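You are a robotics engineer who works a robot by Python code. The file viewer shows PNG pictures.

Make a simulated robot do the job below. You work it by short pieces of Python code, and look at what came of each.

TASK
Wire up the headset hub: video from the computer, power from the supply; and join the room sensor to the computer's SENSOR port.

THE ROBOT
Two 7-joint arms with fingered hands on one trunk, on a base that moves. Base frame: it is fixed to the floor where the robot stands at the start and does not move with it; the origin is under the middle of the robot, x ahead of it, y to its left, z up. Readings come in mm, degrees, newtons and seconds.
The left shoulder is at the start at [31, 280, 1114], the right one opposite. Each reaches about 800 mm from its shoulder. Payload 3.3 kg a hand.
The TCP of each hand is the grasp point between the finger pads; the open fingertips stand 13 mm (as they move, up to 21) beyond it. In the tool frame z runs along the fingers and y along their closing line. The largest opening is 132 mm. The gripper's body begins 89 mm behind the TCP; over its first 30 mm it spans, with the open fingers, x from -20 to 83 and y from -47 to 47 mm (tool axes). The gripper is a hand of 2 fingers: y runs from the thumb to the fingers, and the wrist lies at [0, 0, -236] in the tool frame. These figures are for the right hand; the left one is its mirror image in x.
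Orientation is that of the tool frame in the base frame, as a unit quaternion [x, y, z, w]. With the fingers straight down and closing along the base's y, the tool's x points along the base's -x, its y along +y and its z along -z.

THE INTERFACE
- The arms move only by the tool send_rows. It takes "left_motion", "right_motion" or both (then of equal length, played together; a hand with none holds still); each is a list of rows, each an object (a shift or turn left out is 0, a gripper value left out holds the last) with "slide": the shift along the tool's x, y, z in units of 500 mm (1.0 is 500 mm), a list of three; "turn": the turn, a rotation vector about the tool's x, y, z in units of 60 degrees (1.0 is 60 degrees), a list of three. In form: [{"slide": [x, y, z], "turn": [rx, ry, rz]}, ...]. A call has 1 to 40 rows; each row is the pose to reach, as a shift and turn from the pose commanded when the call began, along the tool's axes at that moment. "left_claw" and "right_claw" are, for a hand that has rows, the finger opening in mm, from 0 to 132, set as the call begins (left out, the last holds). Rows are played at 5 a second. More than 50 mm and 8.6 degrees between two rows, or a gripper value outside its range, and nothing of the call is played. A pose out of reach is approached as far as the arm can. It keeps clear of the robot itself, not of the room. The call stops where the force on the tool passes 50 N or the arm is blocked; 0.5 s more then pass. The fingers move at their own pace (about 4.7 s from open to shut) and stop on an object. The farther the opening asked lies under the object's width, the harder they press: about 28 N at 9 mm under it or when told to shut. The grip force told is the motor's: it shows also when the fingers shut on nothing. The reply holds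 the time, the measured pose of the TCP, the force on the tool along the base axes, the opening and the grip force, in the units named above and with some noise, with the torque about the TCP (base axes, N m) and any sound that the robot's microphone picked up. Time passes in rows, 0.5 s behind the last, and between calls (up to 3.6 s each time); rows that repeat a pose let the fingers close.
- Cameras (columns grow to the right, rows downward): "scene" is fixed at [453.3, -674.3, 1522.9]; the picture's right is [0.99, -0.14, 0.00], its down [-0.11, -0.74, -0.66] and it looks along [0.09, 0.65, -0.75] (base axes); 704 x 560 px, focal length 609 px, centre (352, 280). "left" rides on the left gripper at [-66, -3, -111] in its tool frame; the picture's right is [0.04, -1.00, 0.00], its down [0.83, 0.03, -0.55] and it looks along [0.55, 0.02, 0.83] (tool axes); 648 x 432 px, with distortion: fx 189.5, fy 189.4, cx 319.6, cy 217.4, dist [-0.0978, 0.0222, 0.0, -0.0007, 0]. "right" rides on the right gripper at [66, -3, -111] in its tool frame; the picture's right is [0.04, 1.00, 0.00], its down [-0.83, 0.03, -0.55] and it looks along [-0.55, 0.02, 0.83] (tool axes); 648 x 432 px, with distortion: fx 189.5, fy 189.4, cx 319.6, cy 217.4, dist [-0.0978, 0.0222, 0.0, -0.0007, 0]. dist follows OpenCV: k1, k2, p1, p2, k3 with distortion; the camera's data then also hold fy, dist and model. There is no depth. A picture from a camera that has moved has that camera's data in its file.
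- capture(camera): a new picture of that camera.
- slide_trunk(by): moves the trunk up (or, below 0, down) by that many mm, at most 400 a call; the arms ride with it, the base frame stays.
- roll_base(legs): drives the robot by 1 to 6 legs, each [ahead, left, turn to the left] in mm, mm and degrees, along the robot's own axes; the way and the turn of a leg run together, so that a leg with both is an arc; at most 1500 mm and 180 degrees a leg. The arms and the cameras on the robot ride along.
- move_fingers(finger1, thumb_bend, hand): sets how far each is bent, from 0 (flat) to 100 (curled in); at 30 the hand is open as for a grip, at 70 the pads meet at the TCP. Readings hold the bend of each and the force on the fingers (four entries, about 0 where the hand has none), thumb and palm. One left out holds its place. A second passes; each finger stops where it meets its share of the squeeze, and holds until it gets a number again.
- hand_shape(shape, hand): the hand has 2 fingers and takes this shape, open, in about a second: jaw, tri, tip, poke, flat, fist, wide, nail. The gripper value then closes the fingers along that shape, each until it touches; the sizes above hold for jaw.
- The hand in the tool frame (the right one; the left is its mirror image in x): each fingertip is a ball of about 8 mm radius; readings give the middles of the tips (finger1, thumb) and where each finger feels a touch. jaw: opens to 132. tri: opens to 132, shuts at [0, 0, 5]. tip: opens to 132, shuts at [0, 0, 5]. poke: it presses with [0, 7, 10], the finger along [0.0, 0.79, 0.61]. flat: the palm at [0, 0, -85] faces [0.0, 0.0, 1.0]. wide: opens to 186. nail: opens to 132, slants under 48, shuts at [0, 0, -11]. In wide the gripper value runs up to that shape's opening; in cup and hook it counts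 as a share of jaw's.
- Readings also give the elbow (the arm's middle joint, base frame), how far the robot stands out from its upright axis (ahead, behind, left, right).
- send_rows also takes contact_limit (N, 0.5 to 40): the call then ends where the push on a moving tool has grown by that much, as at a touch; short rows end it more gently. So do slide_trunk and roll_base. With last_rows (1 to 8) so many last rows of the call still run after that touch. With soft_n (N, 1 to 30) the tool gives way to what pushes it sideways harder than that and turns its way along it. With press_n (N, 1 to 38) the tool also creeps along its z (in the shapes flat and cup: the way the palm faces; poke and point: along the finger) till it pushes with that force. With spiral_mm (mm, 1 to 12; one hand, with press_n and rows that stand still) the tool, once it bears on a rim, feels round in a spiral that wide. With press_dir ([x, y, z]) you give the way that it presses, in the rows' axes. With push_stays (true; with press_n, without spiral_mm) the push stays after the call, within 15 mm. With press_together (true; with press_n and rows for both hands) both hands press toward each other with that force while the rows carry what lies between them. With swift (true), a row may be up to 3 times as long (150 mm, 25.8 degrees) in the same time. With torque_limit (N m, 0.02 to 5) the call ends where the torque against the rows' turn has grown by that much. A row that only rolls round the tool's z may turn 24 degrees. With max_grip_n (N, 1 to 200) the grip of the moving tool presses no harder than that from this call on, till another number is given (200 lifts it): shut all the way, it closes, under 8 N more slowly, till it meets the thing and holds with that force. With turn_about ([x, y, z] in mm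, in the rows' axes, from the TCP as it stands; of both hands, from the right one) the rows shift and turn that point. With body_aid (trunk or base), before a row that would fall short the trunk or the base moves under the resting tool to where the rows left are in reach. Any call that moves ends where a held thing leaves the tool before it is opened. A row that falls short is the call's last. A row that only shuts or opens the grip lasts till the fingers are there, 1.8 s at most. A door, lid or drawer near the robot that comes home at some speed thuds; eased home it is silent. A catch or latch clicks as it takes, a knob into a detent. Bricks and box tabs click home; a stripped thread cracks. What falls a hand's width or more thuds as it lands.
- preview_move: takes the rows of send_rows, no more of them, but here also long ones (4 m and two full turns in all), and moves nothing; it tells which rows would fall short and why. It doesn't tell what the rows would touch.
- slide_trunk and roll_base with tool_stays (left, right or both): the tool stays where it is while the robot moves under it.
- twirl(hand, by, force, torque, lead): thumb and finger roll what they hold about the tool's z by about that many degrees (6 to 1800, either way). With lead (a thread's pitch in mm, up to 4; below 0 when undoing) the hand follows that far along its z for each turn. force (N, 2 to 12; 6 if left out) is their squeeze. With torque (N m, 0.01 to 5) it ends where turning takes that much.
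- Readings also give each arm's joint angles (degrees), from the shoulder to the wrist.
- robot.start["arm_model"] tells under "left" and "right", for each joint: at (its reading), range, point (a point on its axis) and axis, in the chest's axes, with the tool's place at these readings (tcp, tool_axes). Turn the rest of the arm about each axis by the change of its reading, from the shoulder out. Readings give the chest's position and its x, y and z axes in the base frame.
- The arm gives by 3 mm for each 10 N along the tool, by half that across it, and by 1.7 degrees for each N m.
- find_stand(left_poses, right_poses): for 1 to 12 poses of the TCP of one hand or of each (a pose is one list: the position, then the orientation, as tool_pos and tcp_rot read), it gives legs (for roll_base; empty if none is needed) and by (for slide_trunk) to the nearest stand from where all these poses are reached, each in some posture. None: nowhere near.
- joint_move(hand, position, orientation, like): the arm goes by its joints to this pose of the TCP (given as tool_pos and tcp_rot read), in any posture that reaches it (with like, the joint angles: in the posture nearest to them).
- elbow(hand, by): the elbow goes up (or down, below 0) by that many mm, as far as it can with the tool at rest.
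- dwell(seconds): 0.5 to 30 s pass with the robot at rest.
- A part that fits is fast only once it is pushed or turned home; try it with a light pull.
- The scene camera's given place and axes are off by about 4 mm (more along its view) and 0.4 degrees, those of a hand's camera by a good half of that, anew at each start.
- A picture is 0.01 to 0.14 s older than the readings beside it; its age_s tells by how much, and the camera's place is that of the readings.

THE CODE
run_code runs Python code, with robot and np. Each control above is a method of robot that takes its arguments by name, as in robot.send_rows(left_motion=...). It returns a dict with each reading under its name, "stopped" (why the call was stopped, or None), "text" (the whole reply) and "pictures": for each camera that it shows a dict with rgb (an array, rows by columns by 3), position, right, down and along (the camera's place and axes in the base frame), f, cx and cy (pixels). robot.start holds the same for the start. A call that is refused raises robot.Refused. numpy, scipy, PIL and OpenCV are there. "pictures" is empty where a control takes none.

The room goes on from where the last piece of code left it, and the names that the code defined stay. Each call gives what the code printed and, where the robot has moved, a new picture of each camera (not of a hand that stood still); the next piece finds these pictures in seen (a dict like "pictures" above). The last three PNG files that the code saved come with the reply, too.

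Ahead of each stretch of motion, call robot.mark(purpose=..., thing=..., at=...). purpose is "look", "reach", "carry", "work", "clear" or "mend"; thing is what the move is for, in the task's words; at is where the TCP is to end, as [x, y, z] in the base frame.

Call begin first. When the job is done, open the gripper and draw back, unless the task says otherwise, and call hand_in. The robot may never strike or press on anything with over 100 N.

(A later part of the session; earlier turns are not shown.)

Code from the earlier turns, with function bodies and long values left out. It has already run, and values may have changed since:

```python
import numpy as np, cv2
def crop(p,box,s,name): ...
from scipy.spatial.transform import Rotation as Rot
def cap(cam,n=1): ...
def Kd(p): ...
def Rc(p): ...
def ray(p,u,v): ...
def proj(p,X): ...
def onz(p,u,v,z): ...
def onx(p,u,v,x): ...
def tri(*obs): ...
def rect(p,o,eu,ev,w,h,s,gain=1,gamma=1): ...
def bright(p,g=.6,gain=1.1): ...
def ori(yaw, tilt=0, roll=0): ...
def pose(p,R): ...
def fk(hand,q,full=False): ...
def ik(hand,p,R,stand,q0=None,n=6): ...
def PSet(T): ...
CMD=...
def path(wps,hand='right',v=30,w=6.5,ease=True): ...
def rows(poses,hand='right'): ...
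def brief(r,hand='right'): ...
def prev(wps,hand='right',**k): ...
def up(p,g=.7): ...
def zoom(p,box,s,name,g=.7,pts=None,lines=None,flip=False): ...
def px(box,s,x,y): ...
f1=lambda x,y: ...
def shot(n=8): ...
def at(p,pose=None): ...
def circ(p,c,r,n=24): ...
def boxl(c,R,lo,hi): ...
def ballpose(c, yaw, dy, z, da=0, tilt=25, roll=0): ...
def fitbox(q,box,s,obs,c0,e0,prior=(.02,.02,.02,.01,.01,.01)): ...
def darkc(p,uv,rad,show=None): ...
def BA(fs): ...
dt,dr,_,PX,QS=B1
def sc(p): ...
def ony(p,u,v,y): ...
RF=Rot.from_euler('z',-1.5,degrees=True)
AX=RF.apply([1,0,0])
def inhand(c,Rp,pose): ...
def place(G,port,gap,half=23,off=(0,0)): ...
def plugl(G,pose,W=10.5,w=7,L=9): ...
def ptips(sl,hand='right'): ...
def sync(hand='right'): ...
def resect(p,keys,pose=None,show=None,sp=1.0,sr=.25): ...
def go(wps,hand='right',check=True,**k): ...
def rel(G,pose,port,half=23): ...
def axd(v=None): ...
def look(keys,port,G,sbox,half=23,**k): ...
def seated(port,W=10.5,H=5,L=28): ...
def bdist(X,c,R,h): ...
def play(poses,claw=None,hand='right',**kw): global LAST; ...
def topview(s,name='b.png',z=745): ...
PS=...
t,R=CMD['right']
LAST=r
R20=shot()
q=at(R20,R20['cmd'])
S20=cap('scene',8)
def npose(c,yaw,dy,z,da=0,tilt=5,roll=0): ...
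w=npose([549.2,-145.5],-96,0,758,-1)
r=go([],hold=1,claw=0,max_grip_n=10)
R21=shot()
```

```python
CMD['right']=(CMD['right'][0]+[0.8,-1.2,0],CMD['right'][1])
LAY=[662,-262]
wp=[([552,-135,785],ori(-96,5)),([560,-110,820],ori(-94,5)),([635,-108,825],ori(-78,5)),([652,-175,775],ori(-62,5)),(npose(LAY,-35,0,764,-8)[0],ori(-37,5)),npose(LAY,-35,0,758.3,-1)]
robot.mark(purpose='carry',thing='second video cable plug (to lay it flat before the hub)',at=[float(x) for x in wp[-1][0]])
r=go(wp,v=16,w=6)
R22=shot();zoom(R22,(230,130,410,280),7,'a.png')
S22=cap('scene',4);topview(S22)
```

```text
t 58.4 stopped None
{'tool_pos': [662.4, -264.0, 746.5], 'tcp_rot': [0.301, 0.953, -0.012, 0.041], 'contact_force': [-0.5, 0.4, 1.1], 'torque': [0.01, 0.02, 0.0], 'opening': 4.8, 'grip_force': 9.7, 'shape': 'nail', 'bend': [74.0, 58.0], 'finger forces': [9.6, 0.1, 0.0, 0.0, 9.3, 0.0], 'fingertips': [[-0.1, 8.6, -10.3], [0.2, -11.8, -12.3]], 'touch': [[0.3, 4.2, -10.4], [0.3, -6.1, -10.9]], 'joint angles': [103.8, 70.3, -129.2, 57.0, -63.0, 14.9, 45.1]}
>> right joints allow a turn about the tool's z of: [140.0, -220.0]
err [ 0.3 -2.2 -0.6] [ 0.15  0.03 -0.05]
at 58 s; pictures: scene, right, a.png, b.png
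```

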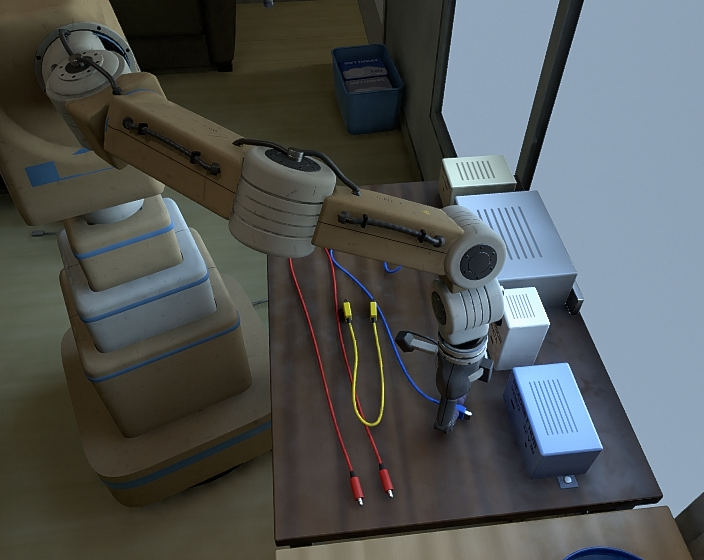

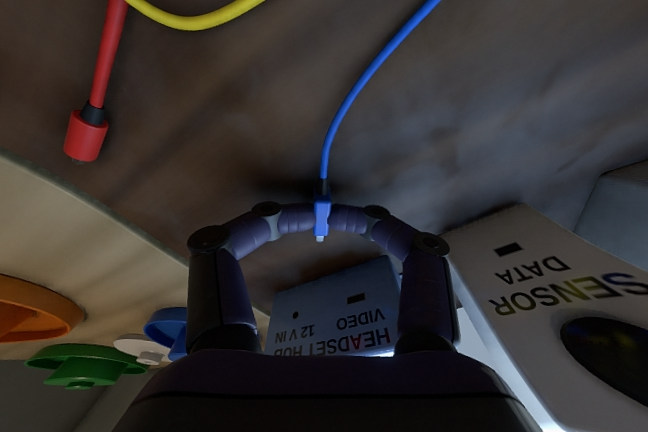

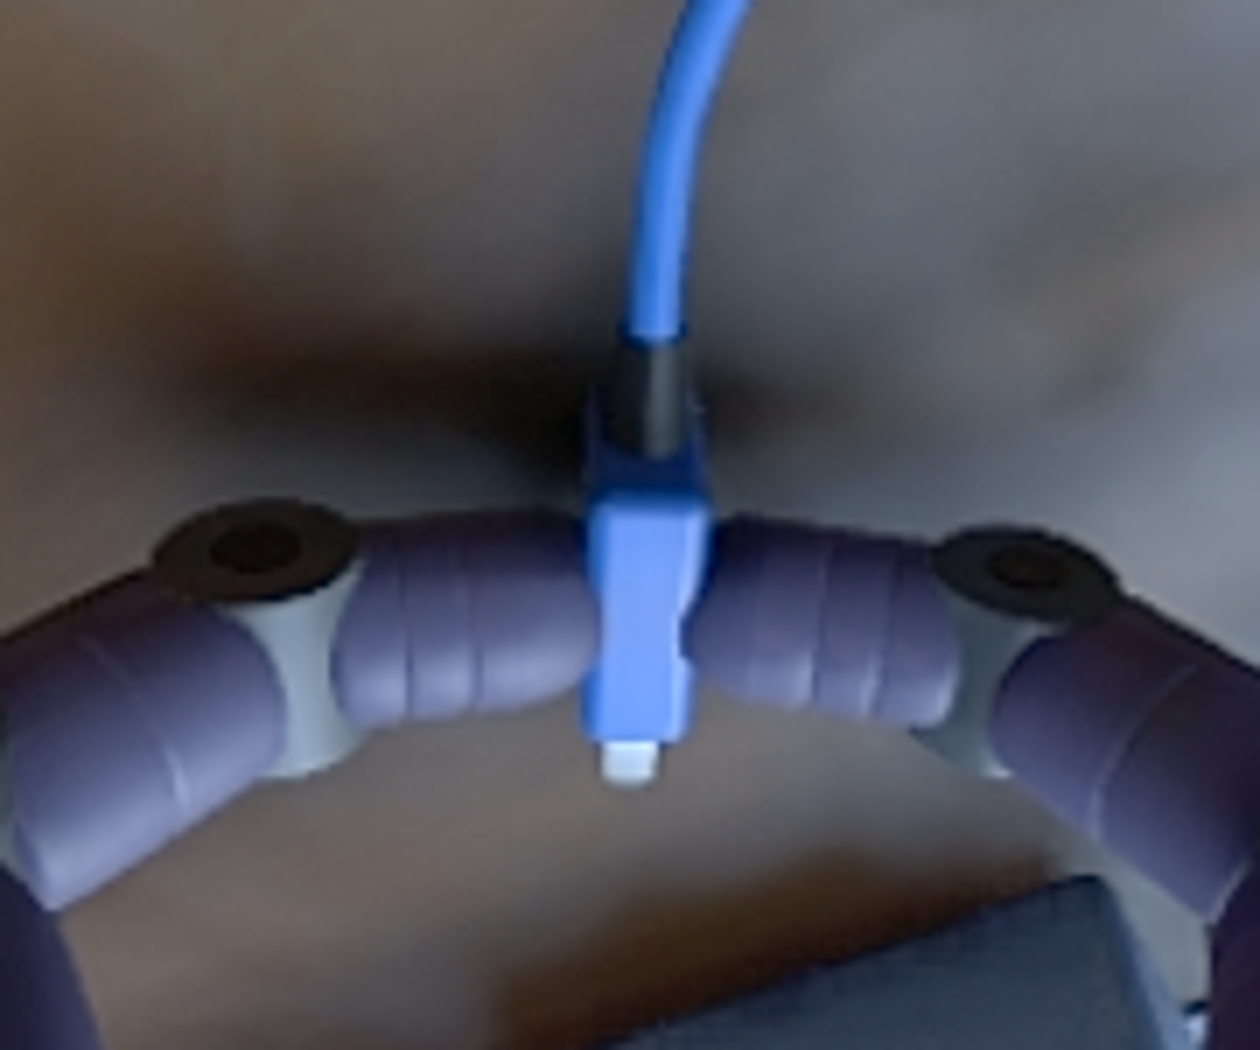

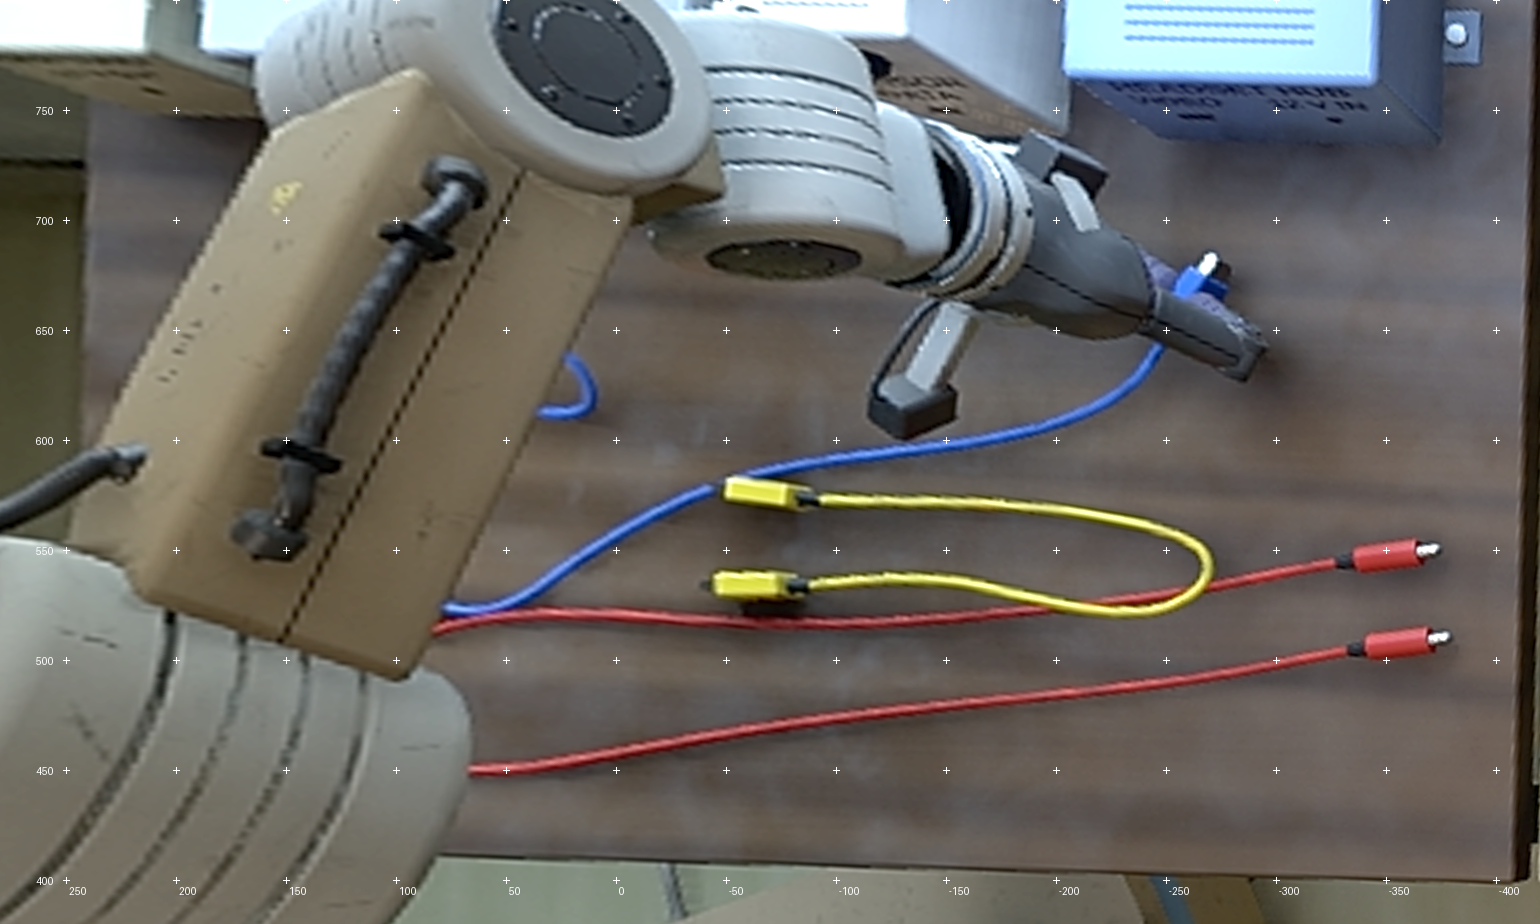

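```python
CMD['right']=(CMD['right'][0]+[0.2,-1.5,-.4],CMD['right'][1])
LAY=[662.2,-263.5]
wp=[npose(LAY,-35,-2,758.5,-1),npose(LAY,-35,-13,760,-1),npose(LAY,-35,-26,761,-1),npose(LAY,-35,-24,765,-1),npose(LAY,-35,-17,765,-1)]
ps=[CMD['right']]+path(wp,v=3.2)
robot.mark(purpose='work',thing='second video cable plug (tip it flat)',at=[float(x) for x in wp[-1][0]])
r=play(ps,claw=36)
R23=shot();zoom(R23,(240,140,400,260),8,'a.png')
```

```text
t 62.5 stopped None
{'tool_pos': [650.7, -276.6, 753.6], 'tcp_rot': [0.302, 0.952, -0.013, 0.041], 'contact_force': [-0.2, -0.3, 0.4], 'torque': [-0.01, -0.02, 0.02], 'opening': 36.1, 'grip_force': 0.0, 'shape': 'nail', 'bend': [64.0, 48.0], 'finger forces': [0.1, 0.0, 0.0, 0.1, 0.0, 0.0], 'fingertips': [[-0.2, 26.3, -10.9], [-0.3, -26.5, -11.8]], 'joint angles': [101.5, 73.8, -121.5, 56.7, -67.2, 11.2, 40.2]}
>> right joints allow a turn about the tool's z of: [140.0, -220.0]
err [-1.8  0.6 -0.2] [ 0.04  0.06 -0.2 ]
at 63 s; pictures: scene, right, a.png
```

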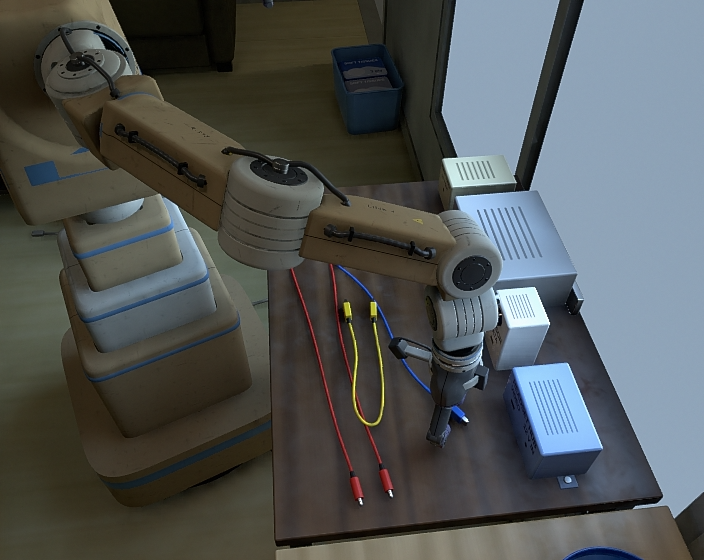

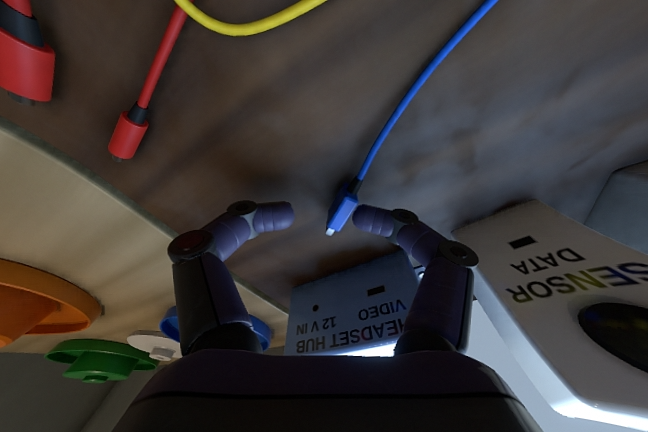

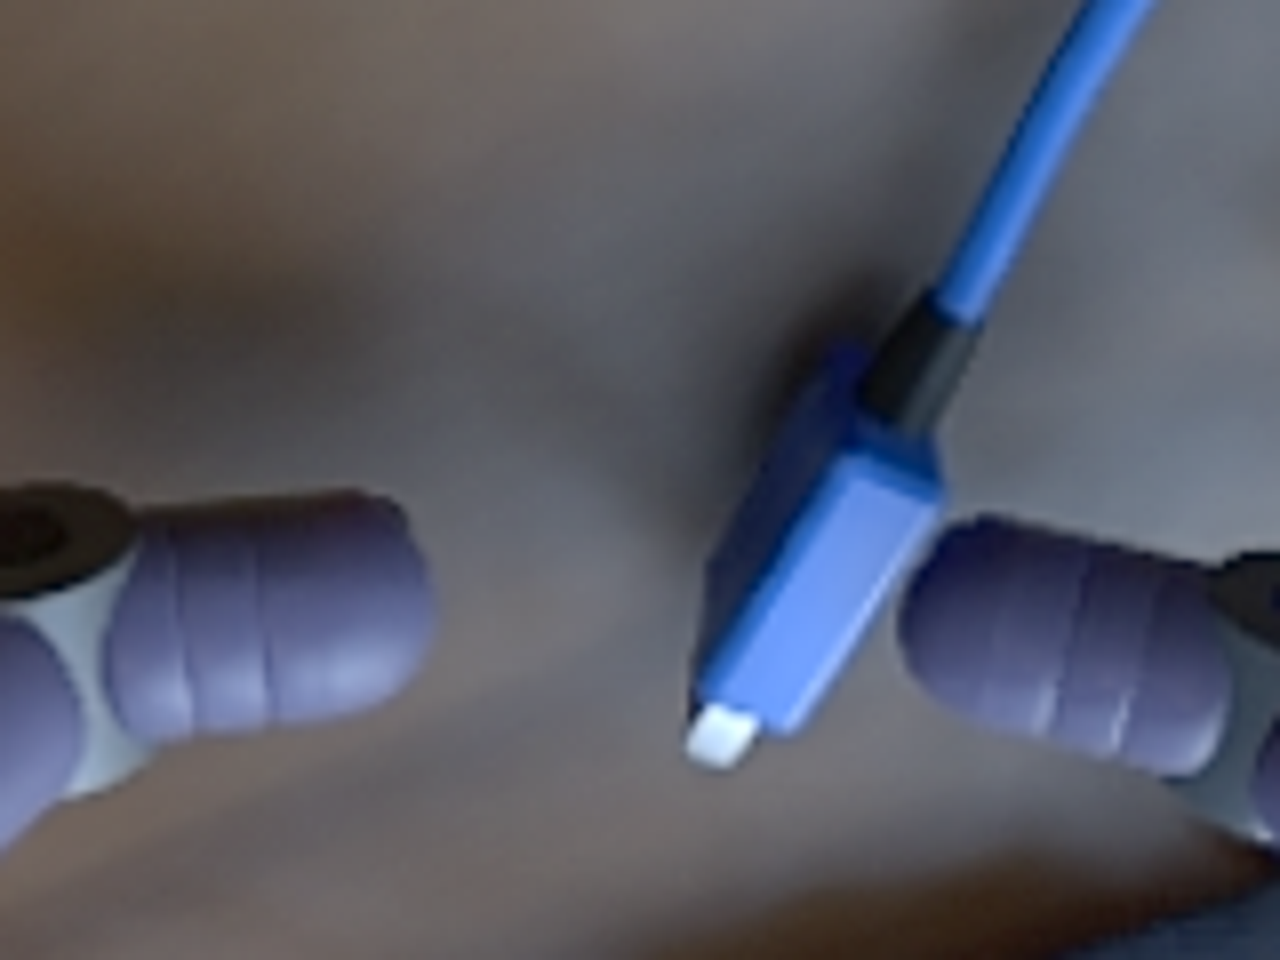

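```python
q=at(R23,R23['cmd']);b23=(240,140)
C=np.array([onz(q,*px(b23,8,*u),761.3) for u in [(697,695),(797,738),(950,490),(845,447)]]);c=C.mean(0);d=C[:2].mean(0)-C[2:].mean(0);yaw=np.degrees(np.arctan2(d[1],d[0]));print(c,yaw,np.linalg.norm(d))
wp=[npose(c,yaw+6,-12,766,-3),npose(c,yaw+4,-25,766,-3),npose(c,yaw+4,-35,764,-3),npose(c,yaw+4,-30,768,-2),npose(c,yaw+2,-22,768,-1)]
robot.mark(purpose='mend',thing='second video cable plug (tip it flat)',at=[float(x) for x in wp[-1][0]])
r=go(wp,v=4.5,w=5)
R24=shot();zoom(R24,(240,140,400,260),8,'a.png')
```

```text
[ 660.23 -267.54  761.3 ] -54.93624865090194 27.305861642779213
t 65.5 stopped None
{'tool_pos': [641.0, -277.7, 756.0], 'tcp_rot': [0.448, 0.893, -0.018, 0.036], 'contact_force': [0.7, -1.3, -0.2], 'torque': [0.03, -0.04, -0.01], 'opening': 36.1, 'grip_force': 0.0, 'shape': 'nail', 'bend': [64.0, 48.0], 'finger forces': [0.1, 0.0, 0.0, 0.0, 0.1, 0.1], 'fingertips': [[-0.2, 26.3, -10.9], [-0.3, -26.5, -11.8]], 'joint angles': [99.7, 75.1, -116.7, 57.7, -70.7, 8.1, 57.3]}
>> right joints allow a turn about the tool's z of: [120.0, -230.0]
err [-1.8  3.  -0.8] [ 0.31  0.23 -0.35]
at 66 s; pictures: scene, right, a.png
```

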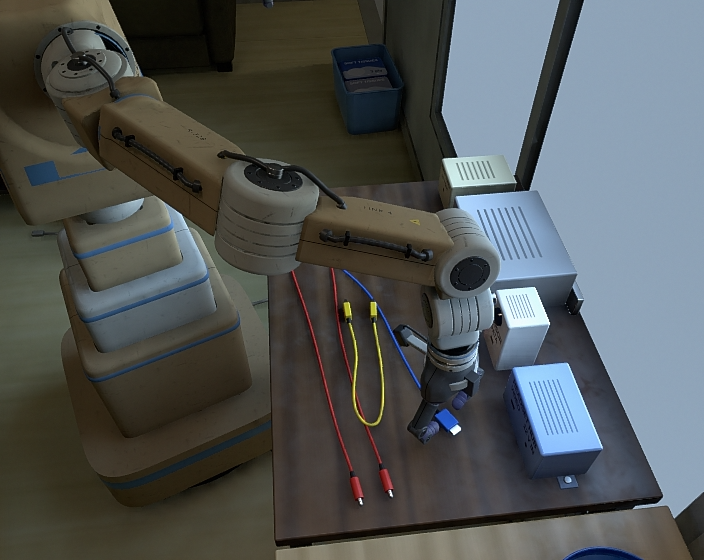

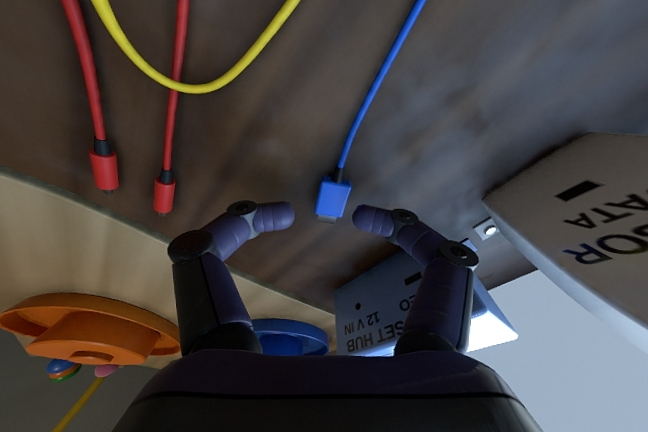

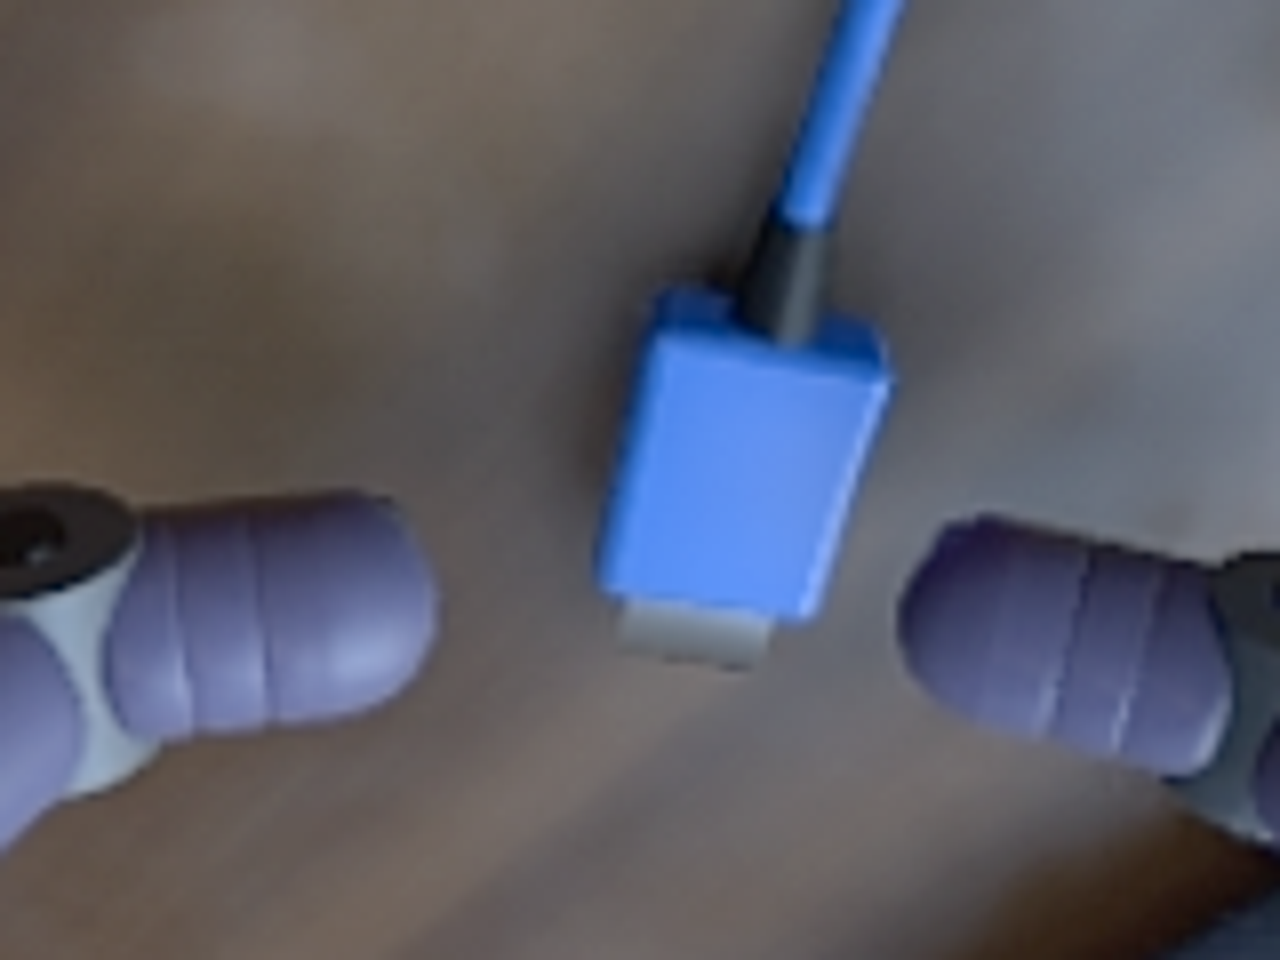

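```python
for st in [(120,100,20,0),(125,90,15,0),(125,120,18,0),(130,50,12,0)]:
    print(st)
    for k in ('hubV','r2','r1','h12'):
        q,e,m=ik('right',*PS[k],st,[100,60,-120,80,-60,0,80]);print('  ',k,q.round(0),round(e,1),round(m))
    q,e,m=ik('right',np.array(PS['r1'][0])+[-20,0,60],PS['r1'][1],st,[100,60,-120,80,-60,0,80]);print('   r1up',q.round(0),round(e,1),round(m))
P24=resect(R24,['sens','hub12'],pose=R24['tcp']);print(P24[0]-R24['cmd'][0])
P23=resect(R23,['sens','hubV','hub12'],pose=R23['tcp']);P22=resect(R22,['sens','hubV','hub12'],pose=R22['tcp'])
q=at(R24,P24)
def flat(q,b,s,cs,z=750):
    C=np.array([onz(q,*px(b,s,*u),z) for u in cs]);c=C.mean(0);d=C[:2].mean(0)-C[2:].mean(0);yaw=np.degrees(np.arctan2(d[1],d[0]));print(c,yaw,np.linalg.norm(C-np.roll(C,1,0),axis=1));return c,yaw
cb,yb=flat(q,b23,8,[(596,592),(818,625),(897,378),(652,335)])
```

```text
(120, 100, 20, 0)
   hubV [  99.   56. -117.   58.  -69.   12.   26.] 0.0 15
   r2 [ 45.  90. -60.  98. -73.  -2. 111.] 0.0 11
   r1 [ 31.  99. -56. 109. -61.  -1. 115.] 0.0 23
   h12 [  94.   44. -139.   26.  -65.   42.   13.] 0.0 8
   r1up [ 20. 114. -47. 119. -55.   7. 121.] 0.0 25
(125, 90, 15, 0)
   hubV [  98.   44. -118.   50.  -68.   16.   26.] 0.0 16
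   r2 [  94.   80. -109.   97.  -72.   -2.  114.] 0.0 12
   r1 [ 77.  88. -91. 106. -74.  -5. 116.] 0.0 10
   h12 [  92.   33. -147.   21.  -59.   51.   20.] 1.5 0
   r1up [ -4. 114. -22. 119. -53.   8. 126.] 0.0 25
(125, 120, 18, 0)
   hubV [  98.   53. -117.   53.  -68.   14.   22.] 0.0 16
   r2 [ 74.  88. -88.  94. -73.  -2. 106.] 0.0 11
   r1 [ 31.  97. -54. 105. -63.  -0. 111.] 0.0 21
   h12 [  92.   40. -147.   20.  -59.   52.   16.] 1.4 0
   r1up [ 18. 113. -44. 115. -55.   9. 117.] 0.0 29
(130, 50, 12, 0)
   hubV [  97.   35. -118.   50.  -67.   17.   32.] 0.0 17
   r2 [  98.   71. -114.  101.  -70.   -2.  124.] 0.0 14
   r1 [  96.   78. -111.  110.  -72.   -6.  126.] 0.0 12
   h12 [  94.   27. -145.   26.  -59.   48.   26.] 0.0 2
   r1up [ 120.   83. -122.  121.  -83.   -0.  132.] 0.0 1
sens px off [ 5.03 -3.54]
hub12 px off [ 1.33 -2.07]
resect [ 0.48 -2.13  0.59 -0.27 -0.04 -0.14] cost 3.5
[-1.34  0.83 -0.26]
sens px off [ 1.75 -1.06]
hubV px off [ 1.41 -1.21]
hub12 px off [ 1.28 -1.32]
resect [-0.07 -1.36  0.62 -0.18 -0.05 -0.04] cost 1.5
sens px off [-0.38  0.85]
hubV px off [-0.13  0.18]
hub12 px off [ 0.21 -0.22]
resect [-0.53  0.15  0.13 -0.16 -0.02  0.04] cost 0.5
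[ 646.6  -275.63  750.  ] -61.75186953136021 [26.82 21.   26.7  20.68]
at 66 s; pictures: none, as the robot has not moved
```

```python
robot.mark(purpose='reach',thing='second video cable plug (stand for the hub)',at=[641,-279,756])
r=robot.roll_base(legs=[[-47,-204,-5.5]],tool_stays='right');LAST=r;brief(r);print(r['robot x, y, heading'],r['chest position'])
CMD['right']=sync()
R25=shot();P25=resect(R25,['sens','hub12'],pose=R25['tcp']);print(P25[0]-CMD['right'][0])
def Z(y): return Rot.from_euler('z',y,degrees=True)
zoom(at(R25,P25),(240,140,400,260),8,'a.png',lines=boxl(cb,Z(yb),(-13.5,-10.5,-10),(13.5,10.5,0)))
```

```text
t 70.3 stopped None
{'tool_pos': [640.7, -275.0, 758.6], 'tcp_rot': [0.446, 0.894, -0.016, 0.037], 'contact_force': [0.3, 0.4, 0.0], 'torque': [0.0, -0.02, 0.01], 'opening': 36.1, 'grip_force': 0.0, 'shape': 'nail', 'bend': [64.0, 48.0], 'finger forces': [0.1, 0.0, 0.1, 0.1, 0.0, 0.1], 'fingertips': [[-0.2, 26.3, -10.9], [-0.3, -26.5, -11.8]], 'joint angles': [95.9, 54.4, -107.0, 87.9, -76.0, -2.7, 100.8]}
[130.8, 53.4, 14.3] [146.9, 54.2, 1115.9]
sync 15 res 0.33 vs measured [-0.07 -0.29 -0.93] [-0.24 -0.12 -0.01]
sens px off [ 4.49 -0.17]
hub12 px off [0.94 0.04]
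resect [-0.11 -1.11 -0.63 -0.21  0.07 -0.03] cost 1.3
[-0.04 -0.83  0.3 ]
at 70 s; pictures: scene, right, left, a.png
```

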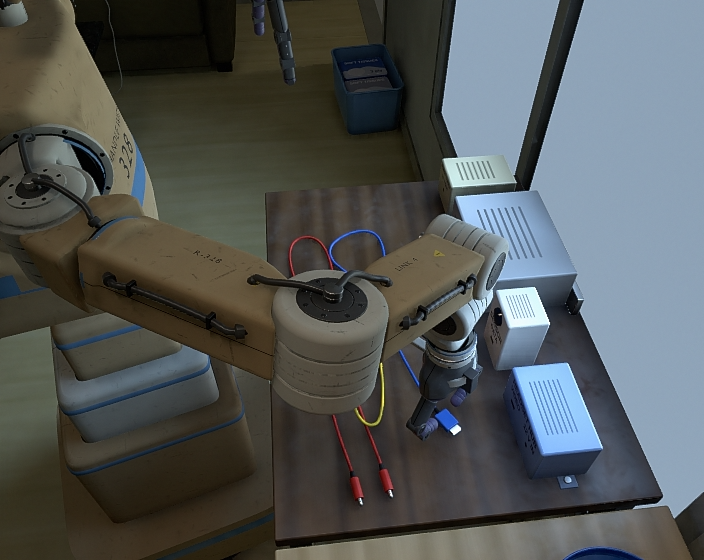

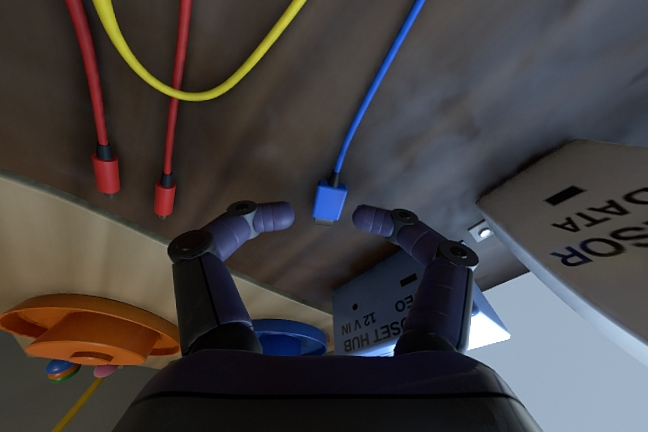

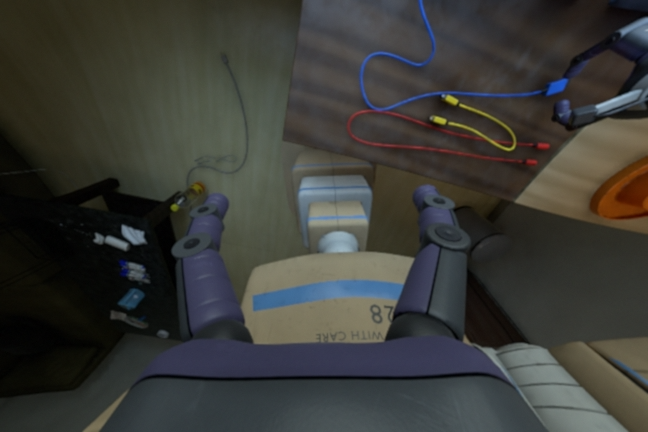

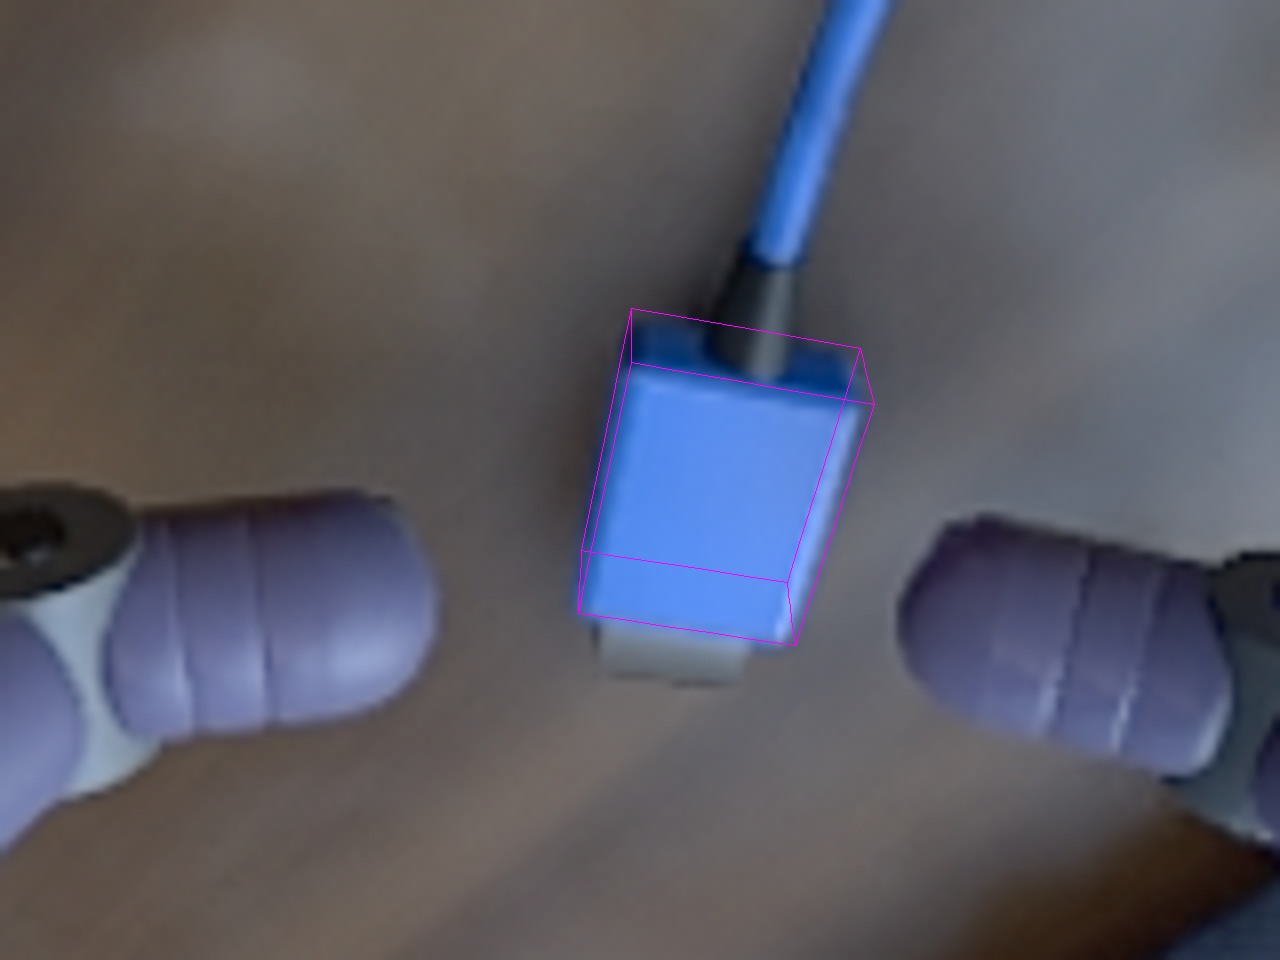

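```python
CMD['right']=(P25[0],CMD['right'][1])
wp=[npose(cb,yb,0,756,-2.5,tilt=3),npose(cb,yb,0,749.5,-2.5,tilt=3)]
robot.mark(purpose='reach',thing='second video cable plug',at=[float(x) for x in wp[-1][0]])
r=go(wp,v=6,w=4)
R26=shot()
zoom(at(R26,R26['cmd']),(240,140,400,260),8,'a.png',lines=boxl(cb,Z(yb),(-13.5,-10.5,-10),(13.5,10.5,0)))
```

```text
t 71.6 stopped None
{'tool_pos': [646.1, -271.7, 739.7], 'tcp_rot': [0.514, 0.858, -0.014, 0.022], 'contact_force': [0.0, -0.3, 0.0], 'torque': [0.03, 0.0, 0.0], 'opening': 36.1, 'grip_force': 0.2, 'shape': 'nail', 'bend': [64.0, 48.0], 'finger forces': [0.0, 0.1, 0.0, 0.0, 0.0, 0.0], 'fingertips': [[-0.2, 26.3, -10.9], [-0.3, -26.5, -11.8]], 'joint angles': [94.2, 51.9, -109.3, 82.3, -72.6, 0.2, 106.7]}
>> right joints allow a turn about the tool's z of: [70.0, -290.0]
err [0.2 2.1 1.4] [-0.03  0.08 -0.1 ]
at 72 s; pictures: scene, right, a.png
```

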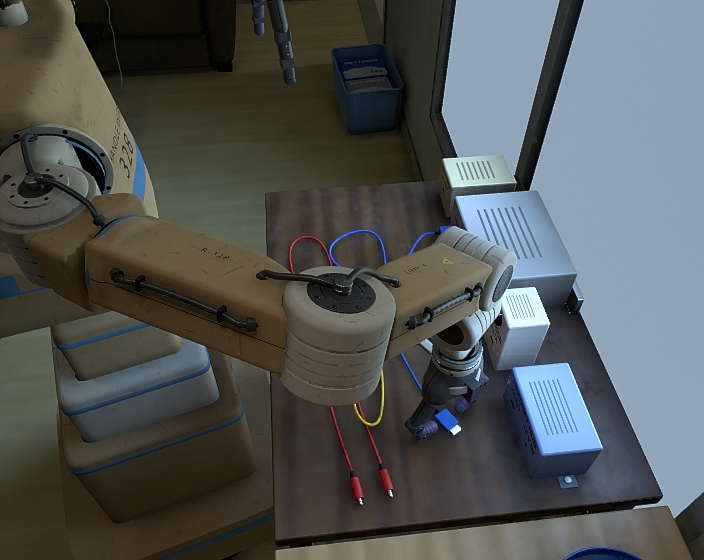

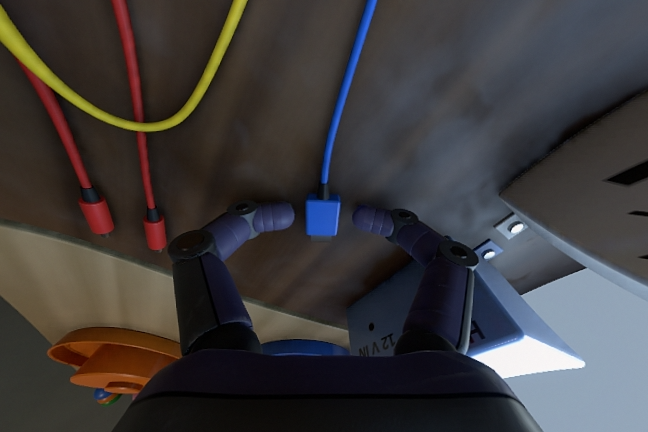

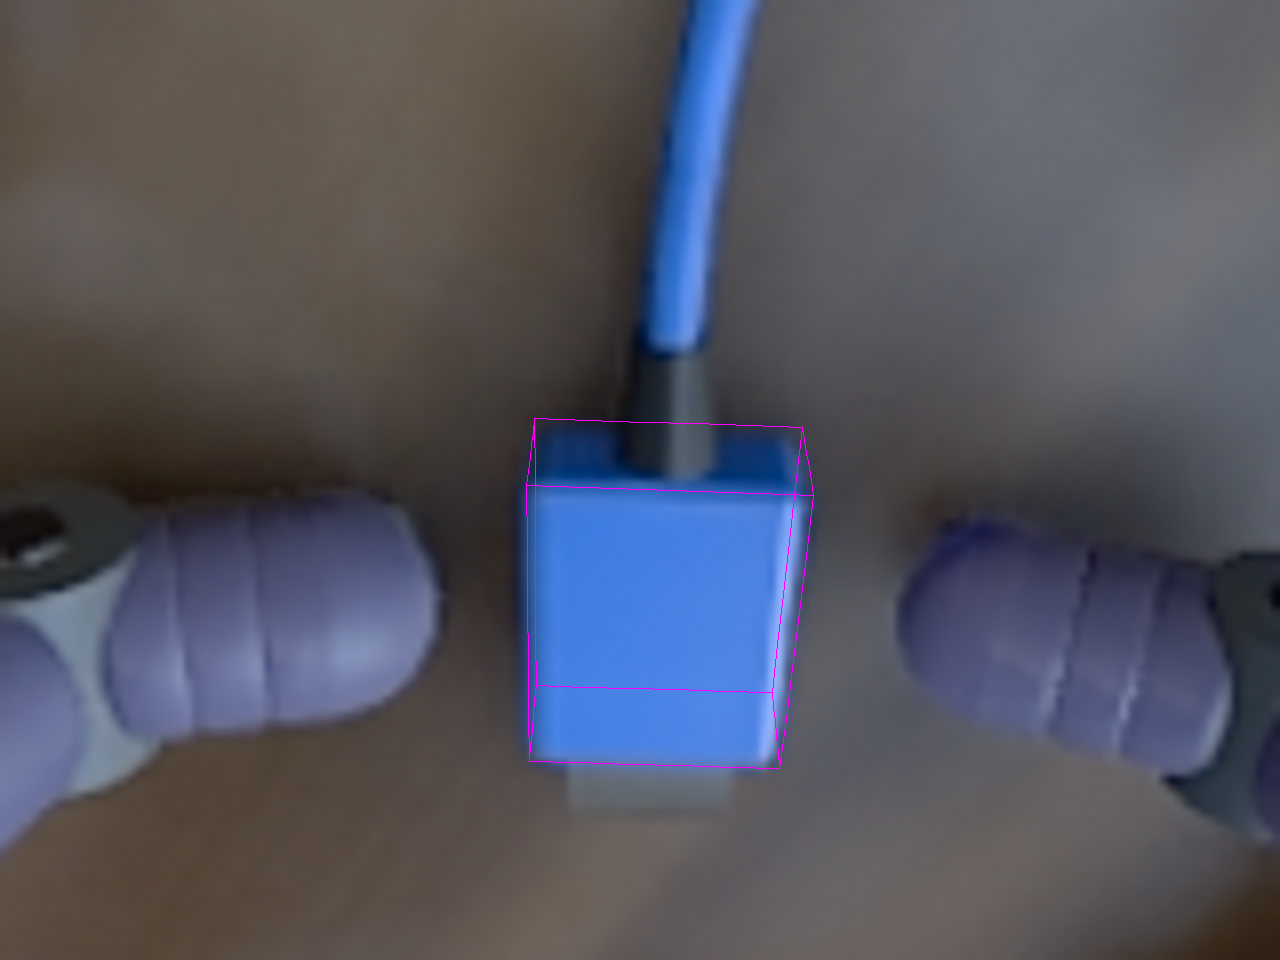

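```python
r=go([],hold=4,press_n=4)
r=go([],hold=5,claw=0,press_n=4,max_grip_n=20)
R27=shot()
zoom(at(R27,R27['tcp']),(240,140,400,260),8,'a.png',lines=boxl(cb,Z(yb),(-13.5,-10.5,-10),(13.5,10.5,0)))
```

```text
t 72.9 stopped None
{'tool_pos': [645.1, -273.4, 736.9], 'tcp_rot': [0.513, 0.858, -0.013, 0.022], 'contact_force': [0.3, 0.3, 5.2], 'mean force': [0.41, -0.12, 2.57], 'torque': [0.02, -0.03, 0.01], 'opening': 36.2, 'grip_force': 0.1, 'shape': 'nail', 'bend': [64.0, 48.0], 'finger forces': [2.6, 0.0, 0.0, 0.0, 2.4, 0.0], 'fingertips': [[-0.2, 26.3, -10.9], [0.5, -26.2, -12.2]], 'touch': [[4.5, 20.4, -4.0], [2.3, -22.9, -3.1]], 'joint angles': [93.7, 51.9, -109.3, 81.8, -72.2, 0.1, 106.4]}
>> right joints allow a turn about the tool's z of: [70.0, -290.0]
err [-0.8  0.4 -1.4] [0.07 0.02 0.  ]
t 75.7 stopped None
{'tool_pos': [644.6, -273.3, 736.8], 'tcp_rot': [0.513, 0.858, -0.013, 0.021], 'contact_force': [-1.2, 0.1, 3.3], 'mean force': [-0.69, -0.41, 4.03], 'torque': [-0.03, -0.02, 0.0], 'opening': 13.2, 'grip_force': 20.1, 'shape': 'nail', 'bend': [73.0, 51.0], 'finger forces': [20.1, 0.0, 0.0, 0.0, 19.7, 0.0], 'fingertips': [[-0.6, 11.2, -11.4], [0.1, -21.3, -11.9]], 'touch': [[1.0, 6.1, -6.8], [0.5, -15.3, -9.3]], 'joint angles': [93.7, 51.8, -109.2, 81.8, -72.3, 0.1, 106.4]}
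>> right joints allow a turn about the tool's z of: [70.0, -290.0]
err [-0.5  0.1 -0.1] [ 0.06  0.1  -0.  ]
at 76 s; pictures: scene, right, a.png
```

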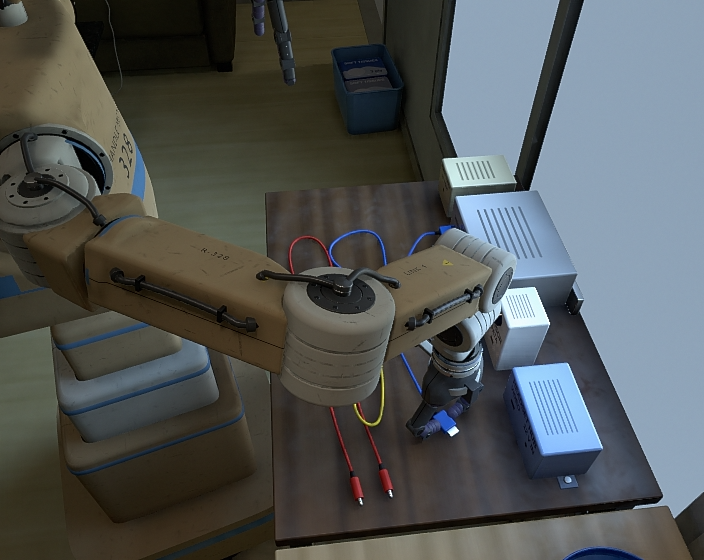

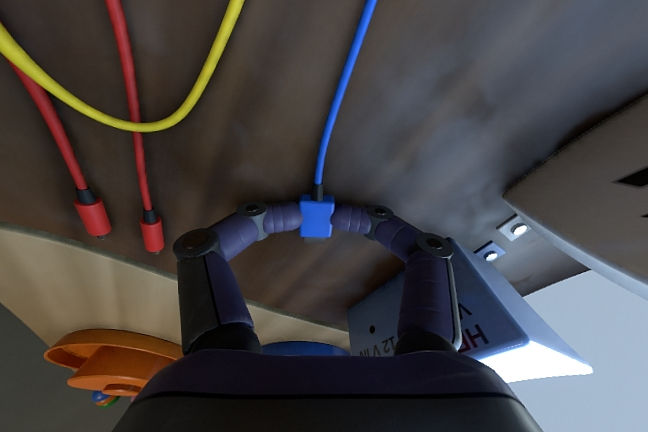

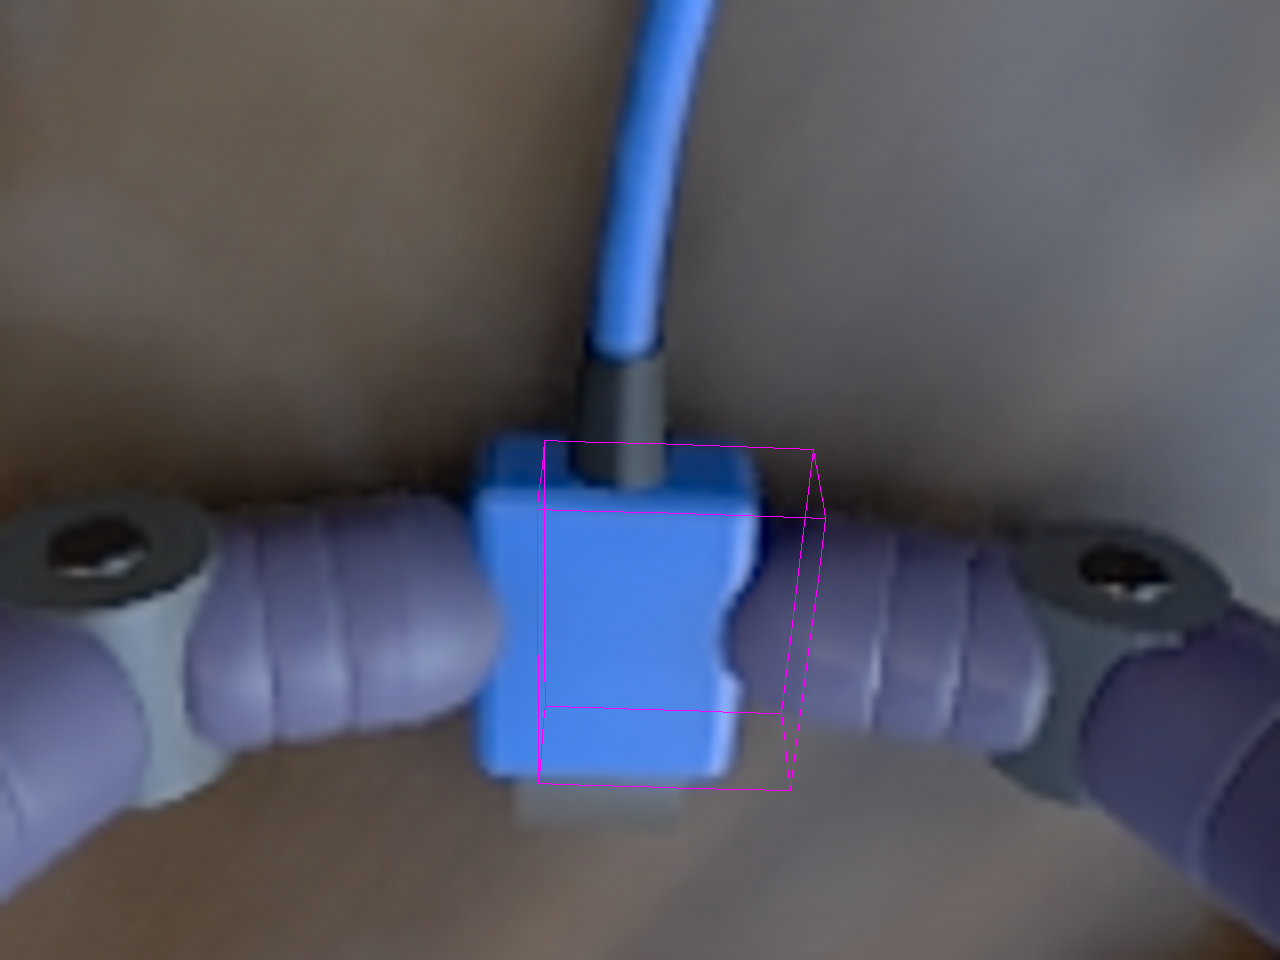

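```python
CMD['right']=(np.array([645.3,-273.3,735.8]),wp[-1][1])
P27=(np.array([645.3,-273.3,736.8]),wp[-1][1])
c,y=flat(at(R27,P27),b23,8,[(478,779),(736,781),(765,500),(472,490)])
G=inhand(c-[0,0,5],Z(y),P27);print(G[0])
t,R=CMD['right'];w=place(G,'hubV',10)
robot.mark(purpose='carry',thing='second video cable plug to the hub VIDEO port',at=[float(x) for x in w[0]])
r=go([(t+[1,0,14],R),(w[0]-AX*14,ori(-8,3)),w],v=9,w=6)
R28=shot();P28=resect(R28,['hubV','sens'],pose=R28['tcp']);print(P28[0]-CMD['right'][0]);rel(G,P28,'hubV')
def portl(port,w=7.6,h=2.85): return boxl(PX[port],RF,(0,-w,-h),(.01,w,h))
zoom(at(R28,P28),(275,175,360,270),12,'a.png',lines=plugl(G,P28)+portl('hubV'),g=.55)
S28=cap('scene',8);zoom(sc(S28),(470,380,535,430),18,'b.png',lines=plugl(G,P28),pts=[PX['hubV']])
```

```text
[ 642.62 -276.94  750.  ] -62.1421669550705 [28.22 21.44 27.56 21.12]
[-2.36 -4.08 -8.09]
t 79.0 stopped None
{'tool_pos': [701.2, -272.8, 765.7], 'tcp_rot': [0.01, 1.0, 0.001, 0.028], 'contact_force': [0.2, 0.0, -0.6], 'torque': [0.03, 0.0, -0.01], 'opening': 12.8, 'grip_force': 20.5, 'shape': 'nail', 'bend': [73.0, 51.0], 'finger forces': [18.0, 0.0, 0.0, 0.1, 18.1, 0.0], 'fingertips': [[-0.6, 11.2, -11.4], [-0.2, -19.9, -12.2]], 'touch': [[0.9, 5.7, -8.1], [-0.8, -15.2, -10.6]], 'joint angles': [101.7, 44.2, -121.6, 66.6, -65.8, 13.6, 39.8]}
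>> right joints allow a turn about the tool's z of: [140.0, -220.0]
err [ 0.2  1.5 -0.7] [ 0.14 -0.21 -0.03]
hubV px off [ 2.51 -0.62]
sens px off [-4.33  8.79]
resect [-4.58 -2.87  2.99 -1.62 -0.1   2.24] cost 115.8
[-4.34 -1.34  2.33]
tip rel port [-14.22  -0.28   2.57]
at 79 s; pictures: scene, right, a.png, b.png
```

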